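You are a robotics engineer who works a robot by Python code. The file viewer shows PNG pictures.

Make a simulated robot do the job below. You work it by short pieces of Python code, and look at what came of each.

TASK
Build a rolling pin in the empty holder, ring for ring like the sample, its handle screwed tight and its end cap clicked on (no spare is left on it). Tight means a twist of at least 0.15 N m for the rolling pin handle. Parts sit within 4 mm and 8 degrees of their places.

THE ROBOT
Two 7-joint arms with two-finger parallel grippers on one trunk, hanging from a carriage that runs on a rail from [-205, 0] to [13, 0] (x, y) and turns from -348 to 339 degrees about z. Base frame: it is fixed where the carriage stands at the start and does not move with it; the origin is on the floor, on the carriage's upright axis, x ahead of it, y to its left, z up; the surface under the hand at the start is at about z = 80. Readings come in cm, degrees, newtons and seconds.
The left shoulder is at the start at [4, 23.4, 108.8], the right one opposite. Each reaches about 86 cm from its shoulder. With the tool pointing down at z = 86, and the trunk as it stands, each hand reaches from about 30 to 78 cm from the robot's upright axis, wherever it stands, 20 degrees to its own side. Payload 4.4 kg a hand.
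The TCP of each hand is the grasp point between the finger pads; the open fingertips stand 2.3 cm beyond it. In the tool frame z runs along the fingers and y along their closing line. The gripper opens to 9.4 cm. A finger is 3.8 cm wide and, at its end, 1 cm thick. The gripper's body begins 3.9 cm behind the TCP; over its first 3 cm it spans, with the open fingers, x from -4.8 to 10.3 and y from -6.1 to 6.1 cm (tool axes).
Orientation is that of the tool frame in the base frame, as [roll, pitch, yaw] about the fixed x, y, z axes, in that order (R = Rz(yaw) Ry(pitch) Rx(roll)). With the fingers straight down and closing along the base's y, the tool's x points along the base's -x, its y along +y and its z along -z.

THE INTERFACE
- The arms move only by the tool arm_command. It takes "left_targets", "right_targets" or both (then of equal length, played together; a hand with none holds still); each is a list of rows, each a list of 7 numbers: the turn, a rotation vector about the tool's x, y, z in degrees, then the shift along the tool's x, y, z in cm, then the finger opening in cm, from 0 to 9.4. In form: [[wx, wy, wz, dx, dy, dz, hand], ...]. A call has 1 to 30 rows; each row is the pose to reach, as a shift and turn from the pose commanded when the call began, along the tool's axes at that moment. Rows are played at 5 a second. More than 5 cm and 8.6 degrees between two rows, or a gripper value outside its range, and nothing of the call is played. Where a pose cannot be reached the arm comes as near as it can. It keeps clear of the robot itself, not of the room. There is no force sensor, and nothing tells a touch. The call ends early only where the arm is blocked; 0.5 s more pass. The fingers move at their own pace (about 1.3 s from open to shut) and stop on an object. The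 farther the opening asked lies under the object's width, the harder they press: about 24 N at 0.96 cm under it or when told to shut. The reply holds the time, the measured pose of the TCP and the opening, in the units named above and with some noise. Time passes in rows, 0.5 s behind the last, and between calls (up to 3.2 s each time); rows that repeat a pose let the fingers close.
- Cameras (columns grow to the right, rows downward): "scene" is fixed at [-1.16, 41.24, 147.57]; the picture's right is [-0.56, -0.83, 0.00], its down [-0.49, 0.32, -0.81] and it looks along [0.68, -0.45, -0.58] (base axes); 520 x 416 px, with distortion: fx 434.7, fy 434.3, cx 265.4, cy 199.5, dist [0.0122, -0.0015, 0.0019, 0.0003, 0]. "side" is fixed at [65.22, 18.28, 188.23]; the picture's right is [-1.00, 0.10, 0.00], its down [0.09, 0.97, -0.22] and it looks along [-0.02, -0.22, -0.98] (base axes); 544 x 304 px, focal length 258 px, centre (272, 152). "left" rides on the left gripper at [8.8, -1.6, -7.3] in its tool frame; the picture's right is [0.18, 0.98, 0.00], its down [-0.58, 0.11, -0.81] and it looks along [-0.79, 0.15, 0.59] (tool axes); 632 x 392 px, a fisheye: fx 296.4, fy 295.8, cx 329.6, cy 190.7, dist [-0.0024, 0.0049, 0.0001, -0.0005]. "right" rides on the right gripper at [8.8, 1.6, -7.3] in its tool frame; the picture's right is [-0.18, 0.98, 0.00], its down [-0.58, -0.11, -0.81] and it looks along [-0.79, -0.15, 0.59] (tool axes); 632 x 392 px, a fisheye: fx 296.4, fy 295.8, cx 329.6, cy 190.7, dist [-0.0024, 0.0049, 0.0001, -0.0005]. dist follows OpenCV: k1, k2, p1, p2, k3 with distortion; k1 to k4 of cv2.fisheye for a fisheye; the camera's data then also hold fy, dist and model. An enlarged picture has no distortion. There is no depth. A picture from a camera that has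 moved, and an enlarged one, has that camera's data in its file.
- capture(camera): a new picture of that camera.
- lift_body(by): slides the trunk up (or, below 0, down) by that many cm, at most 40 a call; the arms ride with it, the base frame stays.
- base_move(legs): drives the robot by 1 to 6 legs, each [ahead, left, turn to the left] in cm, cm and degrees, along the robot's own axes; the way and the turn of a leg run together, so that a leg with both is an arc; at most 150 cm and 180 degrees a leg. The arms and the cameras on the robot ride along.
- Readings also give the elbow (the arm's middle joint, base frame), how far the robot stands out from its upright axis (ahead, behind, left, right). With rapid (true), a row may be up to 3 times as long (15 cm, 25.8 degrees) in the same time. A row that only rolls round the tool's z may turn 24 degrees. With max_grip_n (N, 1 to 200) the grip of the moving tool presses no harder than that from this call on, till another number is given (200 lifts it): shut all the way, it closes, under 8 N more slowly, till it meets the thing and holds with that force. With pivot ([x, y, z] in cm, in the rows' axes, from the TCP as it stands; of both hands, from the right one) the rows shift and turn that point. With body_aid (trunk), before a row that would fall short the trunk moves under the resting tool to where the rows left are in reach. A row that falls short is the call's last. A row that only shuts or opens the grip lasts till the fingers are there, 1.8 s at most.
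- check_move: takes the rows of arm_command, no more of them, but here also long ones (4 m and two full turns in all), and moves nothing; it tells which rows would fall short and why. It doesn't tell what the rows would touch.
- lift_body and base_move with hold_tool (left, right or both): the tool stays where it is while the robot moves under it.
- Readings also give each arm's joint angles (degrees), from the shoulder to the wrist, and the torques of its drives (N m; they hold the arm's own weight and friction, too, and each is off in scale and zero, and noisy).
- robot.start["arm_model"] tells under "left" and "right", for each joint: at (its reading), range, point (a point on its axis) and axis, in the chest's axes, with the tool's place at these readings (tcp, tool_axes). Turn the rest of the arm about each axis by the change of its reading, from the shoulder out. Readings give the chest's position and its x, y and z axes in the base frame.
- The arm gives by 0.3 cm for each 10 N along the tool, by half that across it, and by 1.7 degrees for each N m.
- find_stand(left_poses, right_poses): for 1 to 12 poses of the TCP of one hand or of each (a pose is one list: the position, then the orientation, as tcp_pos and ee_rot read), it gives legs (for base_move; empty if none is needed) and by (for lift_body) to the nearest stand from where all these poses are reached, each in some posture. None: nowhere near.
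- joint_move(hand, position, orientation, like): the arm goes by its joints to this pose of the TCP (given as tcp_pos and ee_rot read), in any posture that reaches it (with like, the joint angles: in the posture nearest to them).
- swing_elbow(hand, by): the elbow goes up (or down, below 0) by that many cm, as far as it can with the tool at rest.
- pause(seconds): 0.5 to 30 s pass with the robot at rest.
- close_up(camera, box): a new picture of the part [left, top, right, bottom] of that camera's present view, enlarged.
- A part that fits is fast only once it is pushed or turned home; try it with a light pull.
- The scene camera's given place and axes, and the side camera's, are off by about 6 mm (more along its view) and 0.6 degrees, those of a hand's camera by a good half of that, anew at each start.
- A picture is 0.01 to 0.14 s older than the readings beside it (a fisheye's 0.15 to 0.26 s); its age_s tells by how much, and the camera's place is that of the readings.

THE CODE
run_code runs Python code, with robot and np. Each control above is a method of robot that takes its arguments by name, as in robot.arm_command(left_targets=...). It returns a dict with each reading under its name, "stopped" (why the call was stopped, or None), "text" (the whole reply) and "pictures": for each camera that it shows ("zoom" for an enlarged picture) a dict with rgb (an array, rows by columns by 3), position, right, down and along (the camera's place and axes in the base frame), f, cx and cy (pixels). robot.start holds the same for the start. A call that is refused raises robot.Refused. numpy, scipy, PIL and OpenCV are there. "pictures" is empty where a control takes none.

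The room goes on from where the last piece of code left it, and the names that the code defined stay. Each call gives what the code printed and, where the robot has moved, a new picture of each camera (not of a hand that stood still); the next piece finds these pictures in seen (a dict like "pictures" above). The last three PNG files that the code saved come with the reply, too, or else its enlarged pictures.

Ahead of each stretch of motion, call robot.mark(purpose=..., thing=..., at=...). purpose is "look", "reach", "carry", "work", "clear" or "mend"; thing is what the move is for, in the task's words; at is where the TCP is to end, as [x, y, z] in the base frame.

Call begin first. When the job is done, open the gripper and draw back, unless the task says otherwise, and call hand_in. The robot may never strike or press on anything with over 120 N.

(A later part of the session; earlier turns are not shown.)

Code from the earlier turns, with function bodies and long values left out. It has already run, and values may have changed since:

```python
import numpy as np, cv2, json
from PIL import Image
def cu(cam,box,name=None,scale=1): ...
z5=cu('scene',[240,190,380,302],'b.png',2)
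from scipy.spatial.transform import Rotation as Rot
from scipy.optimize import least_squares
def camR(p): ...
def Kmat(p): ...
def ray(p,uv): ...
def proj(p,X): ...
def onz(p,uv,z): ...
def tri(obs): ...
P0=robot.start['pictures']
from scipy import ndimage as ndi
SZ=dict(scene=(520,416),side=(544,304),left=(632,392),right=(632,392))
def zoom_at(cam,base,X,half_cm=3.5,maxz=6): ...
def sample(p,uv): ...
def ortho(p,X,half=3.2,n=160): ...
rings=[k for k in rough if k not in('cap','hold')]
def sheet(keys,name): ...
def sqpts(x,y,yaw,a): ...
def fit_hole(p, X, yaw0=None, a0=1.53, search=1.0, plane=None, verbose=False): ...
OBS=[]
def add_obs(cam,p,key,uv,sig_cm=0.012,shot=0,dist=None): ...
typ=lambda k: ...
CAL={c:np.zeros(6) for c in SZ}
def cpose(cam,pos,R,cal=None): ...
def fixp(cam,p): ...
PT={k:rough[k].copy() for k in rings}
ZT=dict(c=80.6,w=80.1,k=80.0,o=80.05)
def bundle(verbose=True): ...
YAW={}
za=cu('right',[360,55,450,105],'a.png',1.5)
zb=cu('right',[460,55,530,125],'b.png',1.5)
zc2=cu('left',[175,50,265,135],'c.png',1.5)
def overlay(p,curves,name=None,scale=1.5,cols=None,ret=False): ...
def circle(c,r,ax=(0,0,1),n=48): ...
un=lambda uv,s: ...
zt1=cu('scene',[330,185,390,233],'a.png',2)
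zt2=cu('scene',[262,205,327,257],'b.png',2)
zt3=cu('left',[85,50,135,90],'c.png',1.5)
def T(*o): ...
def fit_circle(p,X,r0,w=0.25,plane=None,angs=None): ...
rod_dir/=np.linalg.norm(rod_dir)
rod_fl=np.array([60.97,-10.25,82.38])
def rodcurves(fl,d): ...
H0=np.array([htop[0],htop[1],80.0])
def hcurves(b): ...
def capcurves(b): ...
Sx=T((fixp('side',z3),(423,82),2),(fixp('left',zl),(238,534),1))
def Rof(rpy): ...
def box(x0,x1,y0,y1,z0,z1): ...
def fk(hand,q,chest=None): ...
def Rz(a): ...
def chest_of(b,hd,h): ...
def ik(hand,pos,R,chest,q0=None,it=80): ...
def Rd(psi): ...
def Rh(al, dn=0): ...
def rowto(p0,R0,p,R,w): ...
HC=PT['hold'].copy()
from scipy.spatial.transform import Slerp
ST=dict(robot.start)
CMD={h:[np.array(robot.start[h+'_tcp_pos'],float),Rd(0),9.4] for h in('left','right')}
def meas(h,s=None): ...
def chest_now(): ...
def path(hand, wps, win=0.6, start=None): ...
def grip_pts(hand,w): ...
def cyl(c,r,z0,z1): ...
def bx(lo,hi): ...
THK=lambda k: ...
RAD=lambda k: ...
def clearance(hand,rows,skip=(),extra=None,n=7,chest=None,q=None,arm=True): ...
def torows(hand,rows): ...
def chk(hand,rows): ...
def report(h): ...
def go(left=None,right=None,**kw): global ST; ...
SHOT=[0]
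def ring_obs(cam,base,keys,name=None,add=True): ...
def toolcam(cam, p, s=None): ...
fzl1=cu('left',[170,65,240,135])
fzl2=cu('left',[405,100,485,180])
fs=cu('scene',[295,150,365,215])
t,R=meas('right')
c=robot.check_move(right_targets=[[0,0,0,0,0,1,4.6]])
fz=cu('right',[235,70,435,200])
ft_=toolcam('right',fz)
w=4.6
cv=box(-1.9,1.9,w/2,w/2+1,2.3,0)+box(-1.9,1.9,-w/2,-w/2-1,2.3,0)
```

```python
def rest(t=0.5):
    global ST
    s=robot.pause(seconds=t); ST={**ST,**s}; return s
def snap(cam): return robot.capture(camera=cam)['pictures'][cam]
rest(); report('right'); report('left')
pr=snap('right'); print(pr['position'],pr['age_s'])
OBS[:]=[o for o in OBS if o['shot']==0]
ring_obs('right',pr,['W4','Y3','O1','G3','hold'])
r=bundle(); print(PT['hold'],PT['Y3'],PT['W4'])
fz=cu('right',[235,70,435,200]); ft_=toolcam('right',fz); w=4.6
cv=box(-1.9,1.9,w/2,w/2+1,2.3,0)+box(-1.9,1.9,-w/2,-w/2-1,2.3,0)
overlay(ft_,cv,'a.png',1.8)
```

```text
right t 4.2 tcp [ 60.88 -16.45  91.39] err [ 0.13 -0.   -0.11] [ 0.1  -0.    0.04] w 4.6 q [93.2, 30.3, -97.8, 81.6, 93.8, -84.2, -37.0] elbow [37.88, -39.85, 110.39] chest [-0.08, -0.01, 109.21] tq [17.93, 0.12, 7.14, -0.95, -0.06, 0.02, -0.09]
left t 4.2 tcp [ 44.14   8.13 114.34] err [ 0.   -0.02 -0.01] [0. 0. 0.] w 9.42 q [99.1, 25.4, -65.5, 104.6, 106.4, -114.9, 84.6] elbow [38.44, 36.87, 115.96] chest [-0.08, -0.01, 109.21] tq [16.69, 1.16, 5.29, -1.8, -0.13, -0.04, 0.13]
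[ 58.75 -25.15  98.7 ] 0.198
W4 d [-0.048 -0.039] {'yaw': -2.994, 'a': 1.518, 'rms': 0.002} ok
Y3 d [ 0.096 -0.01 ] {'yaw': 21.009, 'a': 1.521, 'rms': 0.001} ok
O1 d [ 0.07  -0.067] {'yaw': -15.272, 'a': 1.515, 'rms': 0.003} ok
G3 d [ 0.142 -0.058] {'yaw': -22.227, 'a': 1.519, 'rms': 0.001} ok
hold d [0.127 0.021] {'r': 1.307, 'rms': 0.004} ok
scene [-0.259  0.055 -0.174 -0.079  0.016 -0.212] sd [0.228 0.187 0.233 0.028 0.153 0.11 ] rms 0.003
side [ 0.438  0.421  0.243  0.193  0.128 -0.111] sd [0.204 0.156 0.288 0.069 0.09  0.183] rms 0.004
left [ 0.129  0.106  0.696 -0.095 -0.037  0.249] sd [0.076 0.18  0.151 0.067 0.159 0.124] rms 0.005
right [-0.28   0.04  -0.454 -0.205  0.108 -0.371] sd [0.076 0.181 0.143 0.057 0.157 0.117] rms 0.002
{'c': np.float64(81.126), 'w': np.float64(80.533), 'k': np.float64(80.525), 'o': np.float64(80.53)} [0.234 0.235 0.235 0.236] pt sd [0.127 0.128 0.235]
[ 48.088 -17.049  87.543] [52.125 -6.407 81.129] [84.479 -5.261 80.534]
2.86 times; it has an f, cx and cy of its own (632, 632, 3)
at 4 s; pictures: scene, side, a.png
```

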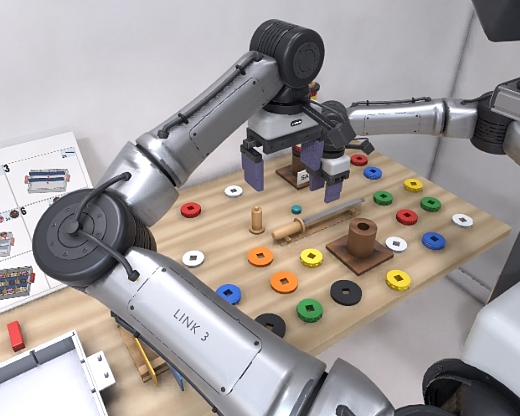

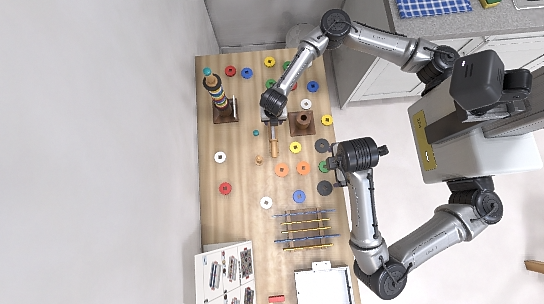

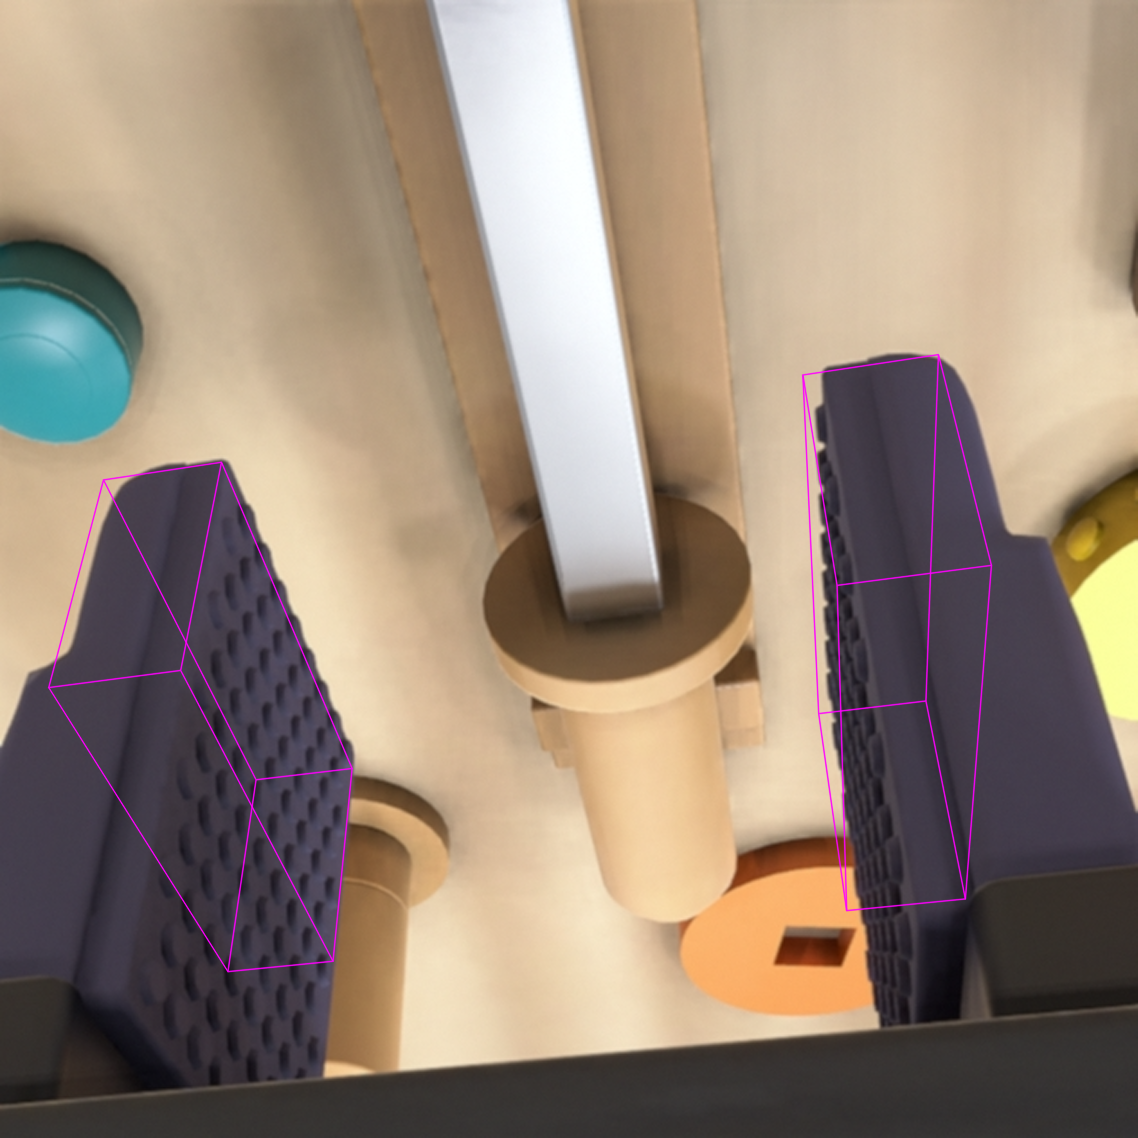

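```python
NOM=dict(right=np.array([8.8,1.645,-7.3]),left=np.array([8.8,-1.645,-7.3]))
NOMR=dict(right=camR(P0['right'])@Rof(robot.start['right_ee_rot']),left=camR(P0['left'])@Rof(robot.start['left_ee_rot']))
print(NOMR)
def nomcam(cam,p):
    q=dict(p); q.update(position=NOM[cam],right=NOMR[cam][0],down=NOMR[cam][1],along=NOMR[cam][2]); return q
TOBS=[]
def add_t(cam,p,uv,sx,sy,w): TOBS.append((cam,NOMR[cam]@ray(nomcam(cam,p),uv)[0],sx,sy,w))
add_t('right',fz,un((226,460),1.8),1,-1,4.6); add_t('right',fz,un((822,367),1.8),1,1,4.6)
add_t('left',fzl1,(400,173),1,-1,9.42); add_t('left',fzl2,(308,138),1,1,9.42)
add_t('right',zb,un((0,0),1.5),1,1,9.4); TOBS.pop()
EXTRA=[]  # (cam, ray, point in tool frame, sigma xyz) for held things
def bundle(verbose=True):
    keys=sorted({o['key'] for o in OBS}); cams=list(SZ)
    shots=sorted({(o['cam'],o['shot']) for o in OBS if o['cam'] in('left','right')})
    x0=np.r_[np.concatenate([CAL[c] for c in cams]),[ZT[t] for t in 'cwko'],np.concatenate([PT[k] for k in keys]),np.zeros(6*len(shots)),[1.9,0.05,2.3]]
    ki={k:i for i,k in enumerate(keys)}; si={s:i for i,s in enumerate(shots)}
    ci=np.array([cams.index(o['cam']) for o in OBS]); pi=np.array([ki[o['key']] for o in OBS]); sh=np.array([si.get((o['cam'],o['shot']),-1) for o in OBS])
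    pos=np.array([o['pos'] for o in OBS]); R=np.array([o['R'] for o in OBS]); d=np.array([o['d'] for o in OBS]); sg=np.array([o['sig'] for o in OBS])
    e1=np.cross(d,[0,1,0.]); e1/=np.linalg.norm(e1,axis=1,keepdims=True); e2=np.cross(d,e1)
    pri=np.array([[.6,.6,1.0,.6,.6,.6] if c in('scene','side') else [.3,.3,.5,.35,.35,.35] for c in cams])
    isr=[(i,'cwko'.index(typ(k))) for i,k in enumerate(keys) if k in rings]
    def f(x,split=False):
        cal=x[:24].reshape(4,6); zt=x[24:28]; P=x[28:28+3*len(keys)].reshape(-1,3); S=np.vstack([x[28+3*len(keys):-3].reshape(-1,6),np.zeros(6)]); fx,fd,fz_=x[-3:]
        v=cal[ci]+S[sh]
        c=np.einsum('nij,nj->ni',R,P[pi]-pos)-v[:,:3]
        c=Rot.from_rotvec(np.radians(v[:,3:])).inv().apply(c)
        r=np.c_[(c*e1).sum(1),(c*e2).sum(1)]
        tr=[]
        for cam,dd,sx,sy,w in TOBS:
            v=cal[cams.index(cam)]; c=Rot.from_rotvec(np.radians(v[3:])).inv().apply(NOMR[cam]@(np.array([sx*fx,sy*(w/2+fd),fz_])-NOM[cam])-v[:3]); tr+=list(np.cross(c,dd)/0.03)
        if split: return r,S[:-1],np.array(tr)*0.03
        rr=(r/sg[:,None]).ravel(); rr=np.sign(rr)*np.sqrt(2*4*(np.sqrt(1+rr**2/4)-1))
        return np.r_[rr,tr,(x[-3:]-[1.9,.05,2.3])/[.04,.05,.04],(cal/pri).ravel(),[(P[i,2]-zt[t])/0.01 for i,t in isr],(S[:-1]/[.06,.06,.06,.08,.08,.08]).ravel(),(zt-80)/5]
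    s=least_squares(f,x0,x_scale=1.0); x=s.x
    for i,c in enumerate(cams): CAL[c]=x[6*i:6*i+6].copy()
    for i,t in enumerate('cwko'): ZT[t]=x[24+i]
    for k in keys: PT[k]=x[28+3*ki[k]:31+3*ki[k]].copy()
    cov=np.linalg.inv(s.jac.T@s.jac); sd=np.sqrt(np.diag(cov))
    r,S,tr=f(x,True)
    if verbose:
        for i,c in enumerate(cams): print(c,CAL[c],'sd',sd[6*i:6*i+6],'rms',np.sqrt((r[ci==i]**2).mean()).round(3))
        print({t:round(float(ZT[t]),3) for t in ZT},sd[24].round(3), 'pt sd',sd[28:31],'finger',x[-3:],'tr',abs(tr).max().round(3))
        for s_,v in zip(shots,S): print('  shot',s_,v)
    return r
r=bundle()
def reloc():
    global rod_fl,rod_dir,H0,HC,Sx,TZ
    Fa,Fb,Fc=fixp('right',za),fixp('right',zb),fixp('left',zc2); F1,F2,F3=fixp('scene',zt1),fixp('scene',zt2),fixp('left',zt3)
    nt=T((Fa,(177,519),1.5),(F1,(538,267),2),(F3,(342,452),1.5)); ft=T((Fa,(171,585),1.5),(F1,(482,219),2),(F3,(387,540),1.5)); zt=(nt[2]+ft[2])/2
    a=(onz(Fb,un((257,405),1.5),zt)[0]+onz(Fb,un((232,474),1.5),zt)[0])/2; b=(nt+ft)/2
    rod_dir=(b-a)/np.linalg.norm(b-a); rod_fl=a-[0,0,.7]
    ht=T((Fb,(637,785),1.5),(Fc,(710,825),1.5),(fixp('scene',z5),(124,129),2)); TZ=ZT['w']-0.8; H0=np.r_[ht[:2],TZ]; HC=PT['hold'].copy()
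reloc(); print(rod_fl,rod_dir,HC,TZ)
def shaft(fl,d,n):
    m=np.cross(d,n); return [np.array([fl+.7*(a*n+b*m),fl+.7*(a*n+b*m)+18.3*d]) for a in(1,-1) for b in(1,-1)]
overlay(fixp('right',fz),rodcurves(rod_fl,rod_dir)[:5]+shaft(rod_fl,rod_dir,np.array([0,0,1.]))+hcurves(H0),'a.png',1.8)
```

```text
{'right': array([[-0.186,  0.983, -0.   ],
       [-0.58 , -0.11 , -0.807],
       [-0.793, -0.15 ,  0.59 ]]), 'left': array([[ 0.184,  0.983, -0.   ],
       [-0.582,  0.109, -0.806],
       [-0.792,  0.148,  0.592]])}
scene [-0.287 -0.099 -0.137 -0.083  0.076 -0.168] sd [0.14  0.093 0.156 0.028 0.092 0.065] rms 0.003
side [ 0.453  0.326  0.248  0.189  0.16  -0.039] sd [0.171 0.143 0.175 0.068 0.084 0.108] rms 0.004
left [ 0.093  0.269  0.546 -0.096 -0.089  0.293] sd [0.032 0.056 0.078 0.084 0.114 0.093] rms 0.004
right [-0.175  0.117 -0.569 -0.212  0.057 -0.313] sd [0.031 0.06  0.101 0.069 0.107 0.084] rms 0.002
{'c': 81.36, 'w': 80.766, 'k': 80.761, 'o': 80.766} 0.109 pt sd [0.098 0.088 0.109] finger [1.892 0.058 2.306] tr 0.024
  shot ('left', 0) [ 0.015 -0.037  0.055  0.006 -0.002  0.013]
  shot ('right', 0) [-0.057 -0.003 -0.015  0.029 -0.013 -0.052]
  shot ('right', 2) [-0.001  0.063 -0.009 -0.06  -0.004  0.025]
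[ 59.702 -28.415  83.184] [0.039 0.045 0.039]
[ 61.051 -28.579  83.184] [0.011 0.05  0.05 ]
[67.824 -2.207 86.739] [0.026 0.017 0.02 ]
[ 61.091 -10.18   82.484] [-0.039 -0.999  0.   ] [ 48.026 -17.039  87.759] 79.96648718664677
at 4 s; pictures: a.png
```

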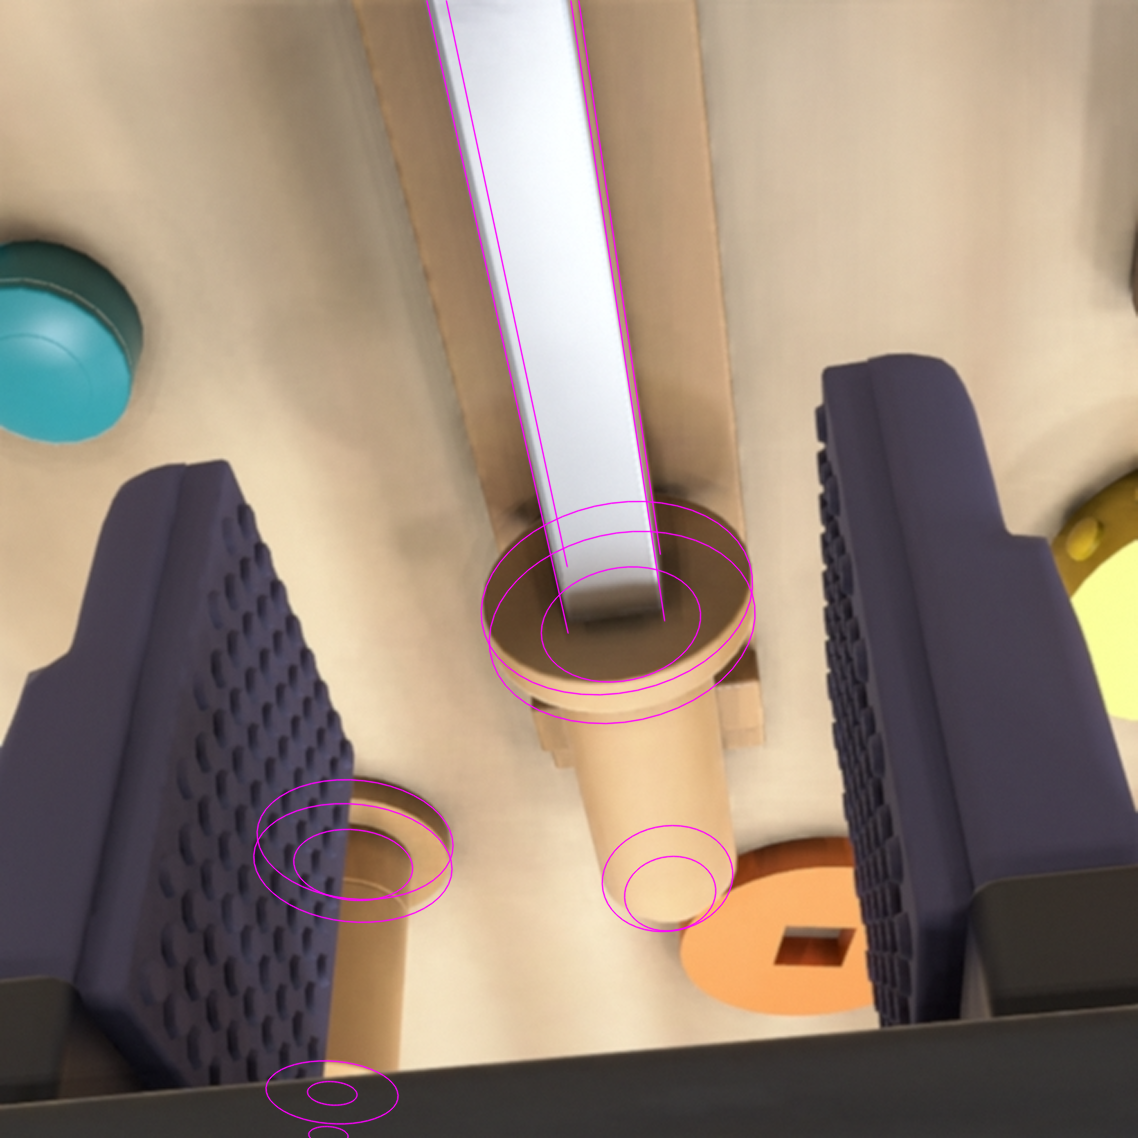

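```python
SHOTC={}
_b=bundle
import inspect
def fixp(cam,p):
    v=CAL[cam]+SHOTC.get((cam,tuple(np.round(p['position'],3))),0)
    pos,R=cpose(cam,np.array(p['position'],float),camR(p),{cam:v}); q=dict(p); q.update(position=pos,right=R[0],down=R[1],along=R[2]); return q
def toolcam(cam,p):
    pos,R=cpose(cam,NOM[cam],camR(dict(right=NOMR[cam][0],down=NOMR[cam][1],along=NOMR[cam][2]))); q=dict(p); q.update(position=pos,right=R[0],down=R[1],along=R[2]); return q
def bundle(verbose=True):
    keys=sorted({o['key'] for o in OBS}); cams=list(SZ)
    sk=lambda o:(o['cam'],tuple(np.round(o['pos'],3)))
    shots=list(dict.fromkeys(sk(o) for o in OBS if o['cam'] in('left','right')))
    x0=np.r_[np.concatenate([CAL[c] for c in cams]),[ZT[t] for t in 'cwko'],np.concatenate([PT[k] for k in keys]),np.concatenate([SHOTC.get(s,np.zeros(6)) for s in shots]),[1.9,0.05,2.3]]
    ki={k:i for i,k in enumerate(keys)}; si={s:i for i,s in enumerate(shots)}
    ci=np.array([cams.index(o['cam']) for o in OBS]); pi=np.array([ki[o['key']] for o in OBS]); sh=np.array([si.get(sk(o),-1) for o in OBS])
    pos=np.array([o['pos'] for o in OBS]); R=np.array([o['R'] for o in OBS]); d=np.array([o['d'] for o in OBS]); sg=np.array([o['sig'] for o in OBS])
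    e1=np.cross(d,[0,1,0.]); e1/=np.linalg.norm(e1,axis=1,keepdims=True); e2=np.cross(d,e1)
    pri=np.array([[.6,.6,1.0,.6,.6,.6] if c in('scene','side') else [.3,.3,.5,.35,.35,.35] for c in cams])
    isr=[(i,'cwko'.index(typ(k))) for i,k in enumerate(keys) if k in rings]
    def f(x,split=False):
        cal=x[:24].reshape(4,6); zt=x[24:28]; P=x[28:28+3*len(keys)].reshape(-1,3); S=np.vstack([x[28+3*len(keys):-3].reshape(-1,6),np.zeros(6)]); fx,fd,fz_=x[-3:]
        v=cal[ci]+S[sh]
        c=np.einsum('nij,nj->ni',R,P[pi]-pos)-v[:,:3]
        c=Rot.from_rotvec(np.radians(v[:,3:])).inv().apply(c)
        r=np.c_[(c*e1).sum(1),(c*e2).sum(1)]
        tr=[]
        for cam,dd,sx,sy,w in TOBS:
            v=cal[cams.index(cam)]; c=Rot.from_rotvec(np.radians(v[3:])).inv().apply(NOMR[cam]@(np.array([sx*fx,sy*(w/2+fd),fz_])-NOM[cam])-v[:3]); tr+=list(np.cross(c,dd)/0.03)
        if split: return r,S[:-1],np.array(tr)*0.03
        rr=(r/sg[:,None]).ravel(); rr=np.sign(rr)*np.sqrt(2*4*(np.sqrt(1+rr**2/4)-1))
        return np.r_[rr,tr,(x[-3:]-[1.9,.05,2.3])/[.04,.05,.04],(cal/pri).ravel(),[(P[i,2]-zt[t])/0.01 for i,t in isr],(S[:-1]/[.06,.06,.06,.08,.08,.08]).ravel(),(zt-80)/5]
    s=least_squares(f,x0,x_scale=1.0); x=s.x
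    for i,c in enumerate(cams): CAL[c]=x[6*i:6*i+6].copy()
    for i,t in enumerate('cwko'): ZT[t]=x[24+i]
    for k in keys: PT[k]=x[28+3*ki[k]:31+3*ki[k]].copy()
    cov=np.linalg.inv(s.jac.T@s.jac); sd=np.sqrt(np.diag(cov))
    r,S,tr=f(x,True)
    for s_,v in zip(shots,S): SHOTC[s_]=v.copy()
    if verbose:
        for i,c in enumerate(cams): print(c,CAL[c],'sd',sd[6*i:6*i+6],'rms',np.sqrt((r[ci==i]**2).mean()).round(3))
        print({t:round(float(ZT[t]),3) for t in ZT},sd[24].round(3), 'pt sd',sd[28:31],'finger',x[-3:],'tr',abs(tr).max().round(3))
        for s_,v in list(zip(shots,S))[-6:]: print('  shot',s_[0],np.array(s_[1]),v)
    return r
bundle(False); reloc(); print(rod_fl,rod_dir)
_path=path
def path(hand,wps,win=0.6,start=None):
    # as before, but the opening changes in one step, at the start of its segment
    p,R,w=start or CMD[hand]; ts=[0];P=[np.array(p,float)];Q=[R];Wd=[w]
    for wp in wps:
        p2=P[-1] if wp[0] is None else np.array(wp[0],float); R2=Q[-1] if wp[1] is None else wp[1]; w2=Wd[-1] if wp[2] is None else wp[2]
        an=np.degrees(Rot.from_matrix(Q[-1].T@R2).magnitude())
        ts.append(ts[-1]+max(np.linalg.norm(p2-P[-1])/wp[3],an/(wp[4] if len(wp)>4 else 40),0.05)); P.append(p2);Q.append(R2);Wd.append(w2)
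    ts=np.array(ts);P=np.array(P); n=int(np.ceil((ts[-1]+win)/0.2-1e-6)); sl=Slerp(ts,Rot.from_matrix(np.array(Q)))
    out=[]; k=np.linspace(-.5,.5,21)*win; kw=np.hanning(23)[1:-1]; kw/=kw.sum()
    for i in range(1,n+1):
        t=np.clip(-win/2+(ts[-1]+win)*i/n+k,0,ts[-1])
        out.append((np.array([np.interp(t,ts,P[:,j])@kw for j in range(3)]),sl(t).mean(kw).as_matrix(),float(Wd[int(np.clip(np.searchsorted(ts,t[10]),1,len(ts)-1))])))
    out[-1]=(P[-1],Q[-1],Wd[-1])
    return out
def griprow(rows,w): return list(rows)+[(rows[-1][0],rows[-1][1],w)]
g0=rod_fl+rod_dir*6.2; psi_rod=np.degrees(np.arctan2(-rod_dir[1],-rod_dir[0])); print(g0,psi_rod)
rows=griprow(path('right',[([g0[0]-0.12,g0[1],83.25],Rd(psi_rod),None,9)]),0)
s=go(right=rows)
```

```text
[ 59.745 -28.474  83.076] [0.01  0.013 0.021]
[ 61.097 -28.638  83.076] [0.022 0.009 0.021]
[67.845 -2.219 86.666] [0.013 0.017 0.024]
[ 61.086 -10.217  82.376] [-0.036 -0.999  0.   ]
[ 60.861 -16.412  82.376] 87.92158428550957
right t 6.9 tcp [ 60.71 -16.42  83.22] err [-0.03 -0.01 -0.03] [ 0.1  -0.   -0.02] w 1.4 q [87.4, 29.1, -101.2, 79.4, 90.1, -77.2, -37.4] elbow [38.15, -38.93, 106.52] chest [0.02, -0.01, 108.7] tq [17.94, 0.86, 6.77, -0.31, -0.01, -0.12, -0.1]
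TEXT ["right joints allow a turn about the tool's z of: [210.0, -130.0]"]
at 7 s; pictures: scene, right, side
```

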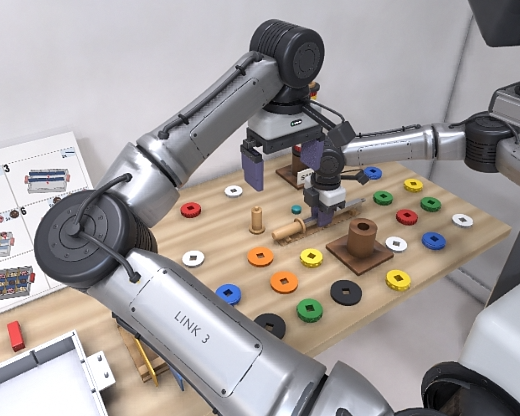

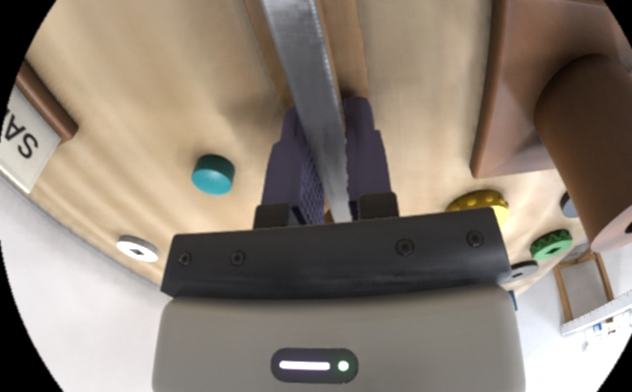

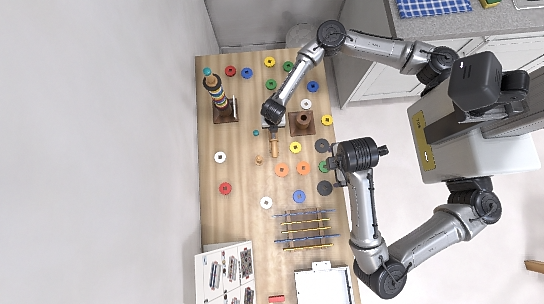

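```python
AL=45; Rins=Rh(AL)
rodpts=np.vstack([np.array([[t,0,0.84] for t in np.linspace(-13.8,13.8,15)])]+[circle([t,0,.84],r,(1,0,0),8) for t,r in[(-13.4,1.2),(-6.5,2)]])
pins=np.r_[HC[:2],HC[2]+13.8+1.5]-Rins@[0,0,.84]
R0=CMD['right'][1]; sl=Slerp([0,1],Rot.from_matrix([R0,Rins]))
rows=path('right',[([g0[0],g0[1],88.5],None,None,10),([57.5,-17,101],sl(0.5).as_matrix(),None,16,35),(pins+[1,0,1.5],sl(0.95).as_matrix(),None,14,35),(pins,Rins,None,6,20)])
print(np.degrees(Rot.from_matrix(R0.T@Rins).magnitude()))
q=clearance('right',[(p,R,1.4) for p,R,w in rows],skip=('rodl','cradle','table'),extra=rodpts); chk('right',rows)
print(min((rodpts@R.T+p)[:,2].min() for p,R,w in rows))
```

```text
150.01350165400976
28 rows; clear: [('holder', (1.51, 'load', 27)), ('O1', (2.89, 'load', 0)), ('handle', (3.3, 'load', 2)), ('G2', (4.03, 'load', 0)), ('cap', (4.44, 'finger', 0)), ('Y3', (5.27, 'load', 0)), ('plate', (5.38, 'finger', 0))] other (13.03, 'wrist', 10)
  q end [  93.   69. -105.  135.  -30.  -23.  -66.] elbow [ 20. -57. 109.] ikerr 0.0
check: every row is in reach
80.5450561257011
at 7 s; pictures: scene, side
```

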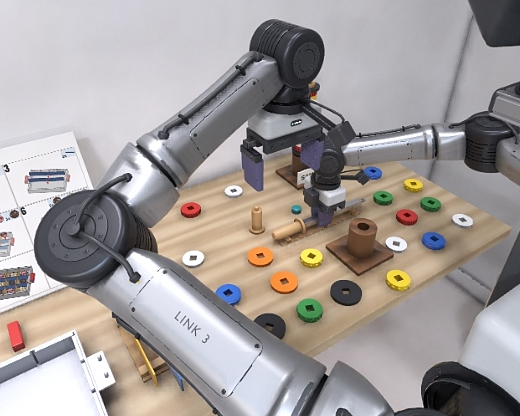

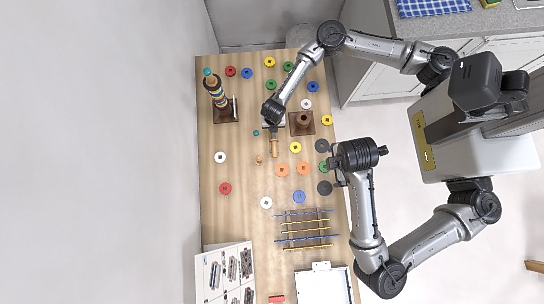

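```python
robot.mark(purpose='carry',thing='rolling pin rod',at=[float(v) for v in pins-[0,0,8.5]])
s=go(right=path('right',[([g0[0]-.1,g0[1],88.5],None,None,9)]))
t,R=meas('right')
def rod_in(t,R,off=np.array([-6.2,0,0.84]),tilt=0):
    d=R@Rot.from_euler('y',tilt,degrees=True).apply([1,0,0]); fl=t+R@off
    return rodcurves(fl,d)+shaft(fl,d,np.cross(d,R[:,1]))
z=cu('scene',[255,160,385,264]); overlay(fixp('scene',z),rod_in(t,R),'a.png',2)
```

```text
right t 8.4 tcp [ 60.71 -16.29  88.49] err [-0.05  0.12 -0.01] [ 0.    0.   -0.02] w 1.37 q [91.1, 30.0, -98.7, 81.1, 92.3, -82.1, -37.1] elbow [37.99, -39.41, 108.9] chest [0.01, -0.01, 108.7] tq [18.37, 0.93, 7.4, -0.53, 0.09, -0.08, -0.03]
TEXT ["right joints allow a turn about the tool's z of: [210.0, -130.0]"]
4.00 times; it has an f, cx and cy of its own (417, 520, 3)
at 8 s; pictures: scene, right, side, a.png
```

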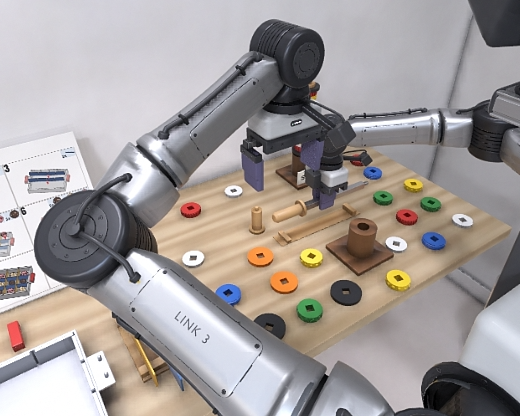

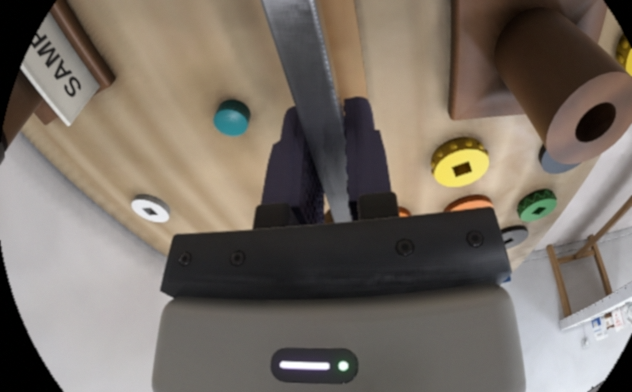

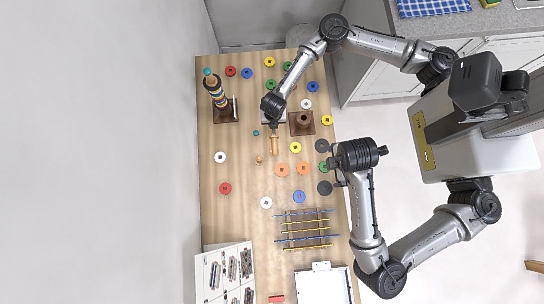

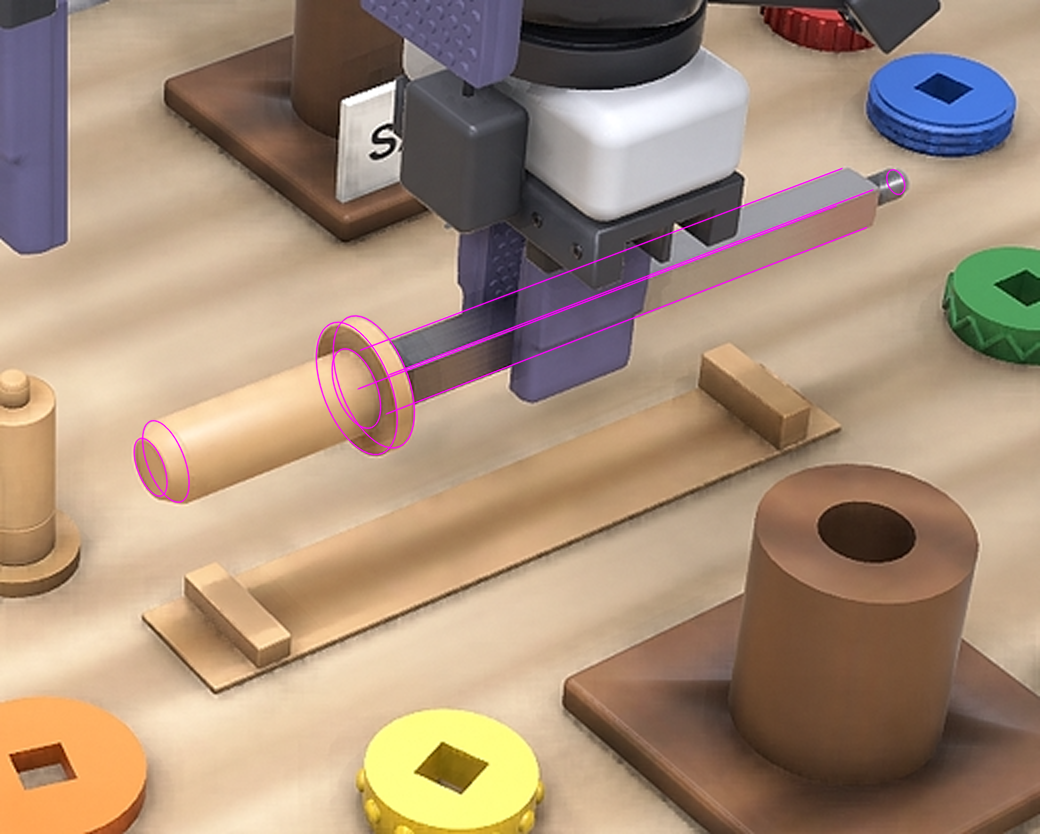

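```python
rows=path('right',[([57.5,-17,101.5],sl(0.5).as_matrix(),None,16,35),(pins+[1,0,1.5],sl(0.95).as_matrix(),None,14,35),(pins,Rins,None,6,20)])
q=clearance('right',[(p,R,1.4) for p,R,w in rows],skip=('rodl','cradle','table'),extra=rodpts)
s=go(right=rows); rest()
t,R=meas('right')
def rodtest(name1='a.png',name2='b.png',name3='c.png'):
    t,R=meas('right'); cv=rod_in(t,R)+[circle(HC,1.31),circle(HC,2.97)]
    c=t+R@[-9,0,.84]
    z=zoom_at('scene',fixp('scene',P0['scene']),c,9); overlay(fixp('scene',z),cv,name1,2)
    z=zoom_at('side',fixp('side',P0['side']),t,8); overlay(fixp('side',z),cv,name2,2)
    pl=snap('left'); z=zoom_at('left',fixp('left',pl),c+[0,0,2],7); overlay(fixp('left',z),cv,name3,1.5)
rodtest()
```

```text
26 rows; clear: [('holder', (1.51, 'load', 25)), ('handle', (3.57, 'load', 0)), ('O1', (6.47, 'load', 0)), ('cap', (6.67, 'finger', 0)), ('G2', (7.44, 'load', 0)), ('Y3', (7.5, 'load', 0)), ('plate', (7.54, 'finger', 0))] other (12.92, 'wrist', 8)
  q end [  92.   69. -104.  135.  -29.  -23.  -67.] elbow [ 20. -57. 109.] ikerr 0.0
right t 13.9 tcp [ 47.43 -17.49 103.02] err [-0.    0.14 -0.04] [-0.11  0.28 -0.1 ] w 1.37 q [92.7, 68.8, -104.1, 135.0, -28.2, -23.3, -67.5] elbow [20.5, -57.45, 108.72] chest [0.15, -0.04, 108.49] tq [9.85, 0.75, 7.46, 1.89, -0.59, -0.43, 0.01]
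TEXT ["right joints allow a turn about the tool's z of: [360.0, -130.0]"]
at 14 s; pictures: scene, right, side, a.png, b.png, c.png
```

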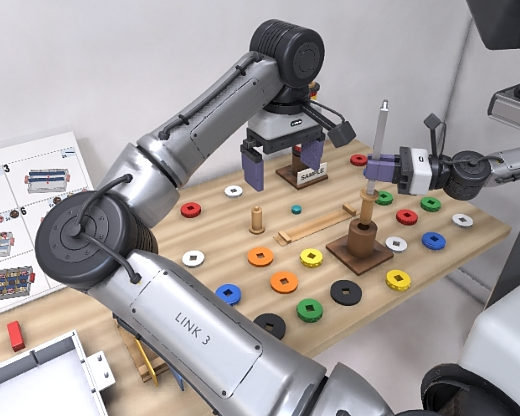

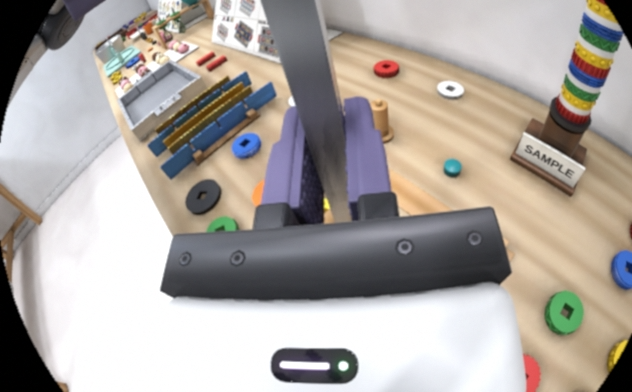

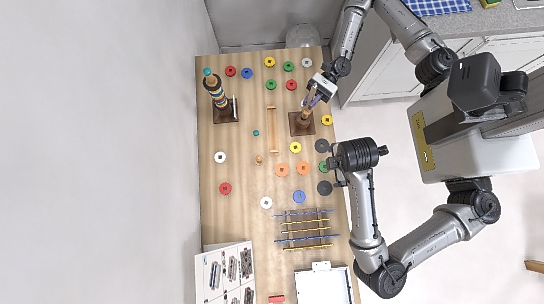

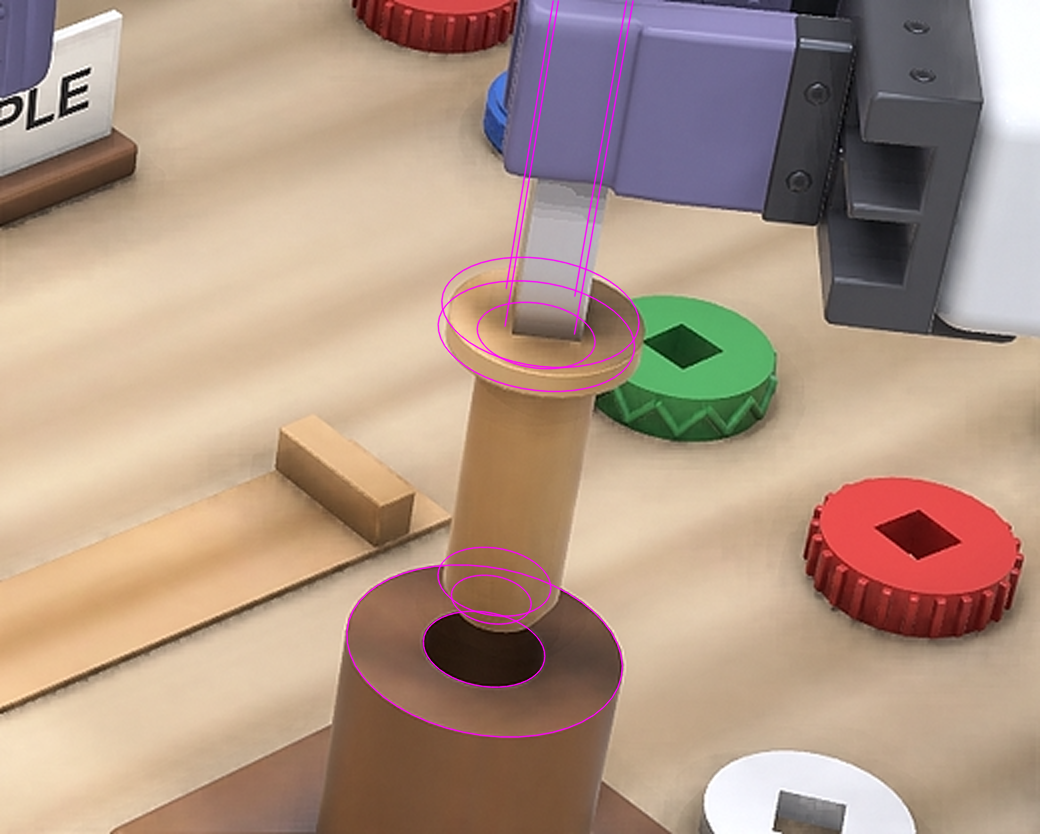

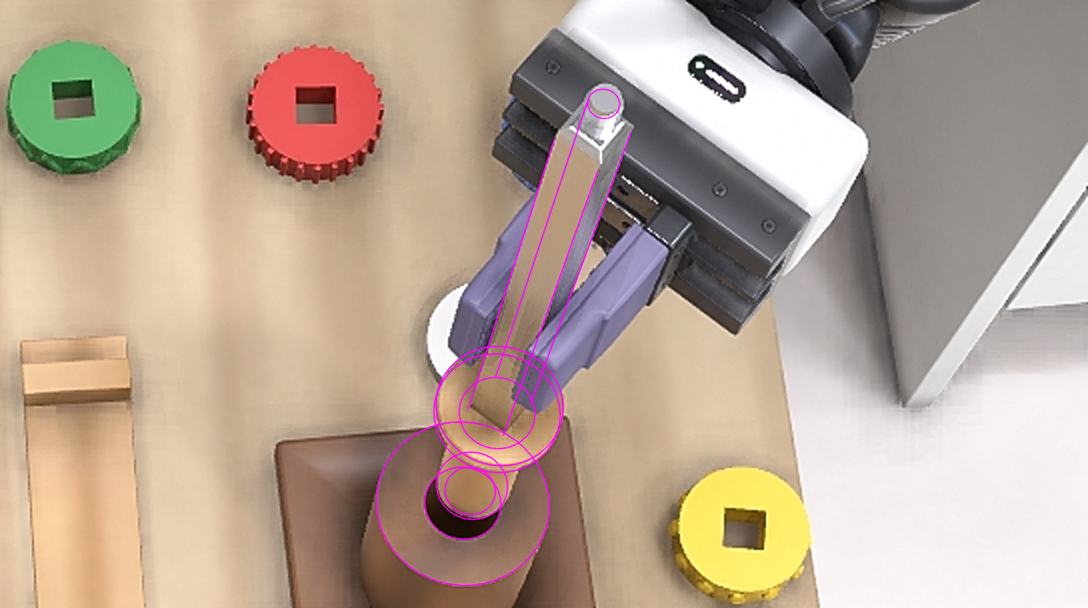

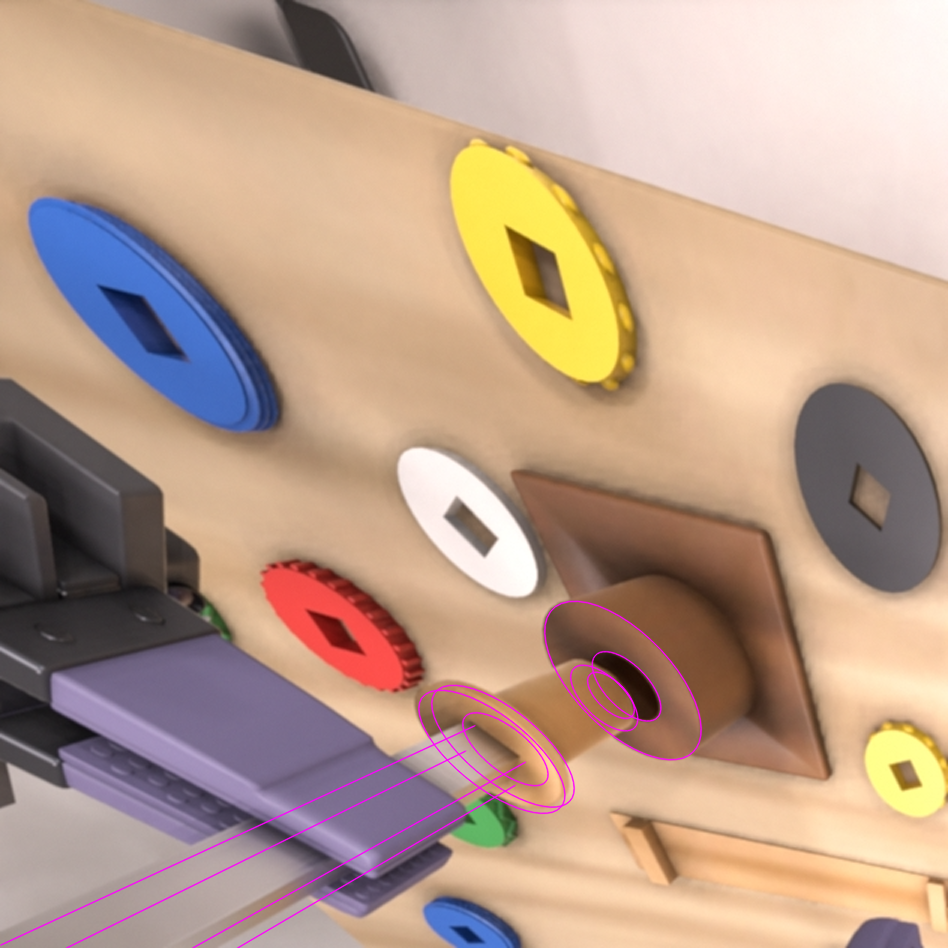

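```python
pr=snap('right'); ring_obs('right',pr,['R3','W4','B3','K2','G2'],'c.png')
pl=snap('left'); 
bundle(); HC=PT['hold'].copy()
def edge_fit(model,x0,views,ws=(8,4,2.5),prior=None,fs=0.5,mingrad=2.0):
    # model(x,p) -> list of polylines (n,3) seen in view p
    x=np.array(x0,float)
    for w in ws:
        M=[]
        for p in views:
            im=ndi.gaussian_filter(p['rgb'].astype(np.float32),(0.7,0.7,0)); pp=dict(p,rgb=im); m=[]
            for c in model(x,p):
                uv=proj(p,c); t=np.gradient(uv,axis=0); t/=np.linalg.norm(t,axis=1,keepdims=True)+1e-9; n=t[:,::-1]*[1,-1]
                s=np.arange(-w-1,w+1.01,0.25); q=uv[:,None]+n[:,None]*s[None,:,None]
                col=sum(sample(pp,q+t[:,None]*o) for o in(-1,0,1))/3
                gm=np.linalg.norm(col[:,4:]-col[:,:-4],axis=2); ss=s[2:-2]
                j=(gm*np.exp(-0.5*(ss/w)**2))[:,1:-1].argmax(1)+1; i=np.arange(len(j))
                g2=ndi.gaussian_filter1d(gm,1.5,axis=1)
                for _ in range(4): j=np.clip(j+(g2[i,j+1]>g2[i,j])-1*(g2[i,j-1]>g2[i,j]),1,len(ss)-2)
                den=g2[i,j-1]-2*g2[i,j]+g2[i,j+1]; o=np.clip(0.5*(g2[i,j-1]-g2[i,j+1])/np.where(den==0,1,den),-.5,.5)
                H,W=im.shape[:2]; ok=(gm[i,j]>mingrad)&(uv[:,0]>w+2)&(uv[:,0]<W-w-3)&(uv[:,1]>w+2)&(uv[:,1]<H-w-3)
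                m.append((uv+n*(ss[j]+o*.25)[:,None],n,ok))
            M.append(m)
        def f(x,split=False):
            r=[[((proj(p,c)-e)*n).sum(1)[ok] for c,(e,n,ok) in zip(model(x,p),m)] for p,m in zip(views,M)]
            if split: return r
            r=np.concatenate([a for b in r for a in b]); r=np.sign(r)*np.sqrt(np.log1p((r/fs)**2))
            return r if prior is None else np.r_[r,(x-x0)/prior]
        s=least_squares(f,x); x=s.x
    res=f(x,True); sd=np.sqrt(np.diag(np.linalg.pinv(s.jac.T@s.jac)))
    return x,sd,[[round(float(np.median(abs(a))),2) if len(a) else None for a in b] for b in res]
def sil(p,a,b,r,n=20):
    a=np.array(a);b=np.array(b); u=np.cross(b-a,(a+b)/2-p['position']); u/=np.linalg.norm(u)
    return [np.linspace(a+s*r*u,b+s*r*u,n) for s in(1,-1)]
def shaft_sil(p,fl,d,n,s0,s1,k=20):
    m=np.cross(d,n); u=np.cross(d,fl+d*(s0+s1)/2-p['position']); cs=[.695*(a*n+b*m) for a in(1,-1) for b in(1,-1)]; cs.sort(key=lambda c:c@u)
    return [np.linspace(fl+c+s0*d,fl+c+s1*d,k) for c in(cs[0],cs[-1])]
t,R=meas('right')
V=[fixp('scene',zoom_at('scene',fixp('scene',P0['scene']),t+R@[-9,0,.84],7)),fixp('scene',zoom_at('scene',fixp('scene',P0['scene']),t+R@[9,0,.84],7)),fixp('side',zoom_at('side',fixp('side',P0['side']),t,8)),fixp('left',zoom_at('left',fixp('left',pl),t+R@[-9,0,.84],4))]
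def rpose(x):
    Rr=R@Rot.from_rotvec(np.radians([0,x[3],x[4]])).as_matrix(); return t+R@[0,x[1],0.84+x[2]]+Rr@[-6.2+x[0],0,0],Rr[:,0],Rr[:,2]
def model(x,p):
    fl,d,n=rpose(x)
    if p is V[0]: return sil(p,fl-2.5*d,fl-6.8*d,1.2)+shaft_sil(p,fl,d,n,1.5,3.5)+[circle(fl,2,d)]
    if p is V[1]: return shaft_sil(p,fl,d,n,10,18)+sil(p,fl+19*d,fl+19.7*d,.5,6)
    if p is V[2]: return shaft_sil(p,fl,d,n,9,18)+[circle(fl+20.03*d,.38,d)]+sil(p,fl-4.5*d,fl-7*d,1.2,8)
    return sil(p,fl-3*d,fl-6.8*d,1.2)+[circle(fl,2,d)]
x,sd,res=edge_fit(model,[-.1,0,-.12,0,0],V,ws=(8,5,3,2)); print(x,sd,res)
fl,d,n=rpose(x); print('end',fl-7.6*d,'tip',fl+20*d,'d',d,'HC',HC)
ims=[overlay(p,model(x,p),scale=1,ret=True) for p in V]
Image.fromarray(np.hstack(ims[:2])).save('a.png'); Image.fromarray(ims[3]).save('b.png')
```

```text
R3 d [0.145 0.186] {'yaw': -1.684, 'a': 1.522, 'rms': 0.002} ok
W4 d [0.101 0.141] {'yaw': -3.346, 'a': 1.527, 'rms': 0.001} ok
B3 d [0.098 0.243] {'yaw': 8.187, 'a': 1.525, 'rms': 0.001} ok
K2 d [0.061 0.231] {'yaw': 37.8, 'a': 1.529, 'rms': 0.003} ok
G2 d [0.004 0.158] {'yaw': -0.52, 'a': 1.53, 'rms': 0.001} ok
scene [-0.283 -0.125 -0.157 -0.082  0.073 -0.163] sd [0.103 0.074 0.153 0.027 0.062 0.044] rms 0.004
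side [ 0.451  0.302  0.219  0.177  0.166 -0.035] sd [0.167 0.128 0.167 0.059 0.082 0.071] rms 0.004
left [ 0.092  0.29   0.524 -0.099 -0.091  0.296] sd [0.031 0.044 0.074 0.083 0.096 0.085] rms 0.004
right [-0.17   0.139 -0.615 -0.247  0.068 -0.336] sd [0.026 0.042 0.088 0.055 0.065 0.067] rms 0.002
{'c': 81.405, 'w': 80.812, 'k': 80.804, 'o': 80.811} 0.085 pt sd [0.082 0.075 0.085] finger [1.883 0.068 2.297] tr 0.02
  shot left [ 35.28   6.41 121.7 ] [ 0.022 -0.032  0.051  0.005  0.001  0.015]
  shot right [ 32.26 -31.26 125.14] [-0.048 -0.01   0.004  0.056 -0.024 -0.023]
  shot right [ 58.75 -25.15  98.7 ] [ 0.003  0.073  0.02  -0.043 -0.013  0.049]
  shot right [ 43.4  -23.86 111.72] [ 0.016  0.019 -0.042 -0.054  0.032 -0.051]
[-0.178  0.027 -0.161 -0.035  0.04 ] [0.007 0.005 0.002 0.012 0.029] [[0.33, 1.13, 0.08, 0.41, 0.48], [0.32, 0.13, 1.14, 0.46], [0.15, 0.17, 1.8, 0.88, 0.65], [1.76, 1.23, 1.72]]
end [ 47.861 -17.061  89.05 ] tip [ 47.981 -17.042 116.65 ] d [0.004 0.001 1.   ] HC [ 48.019 -17.028  87.798]
at 14 s; pictures: c.png, a.png, b.png
```

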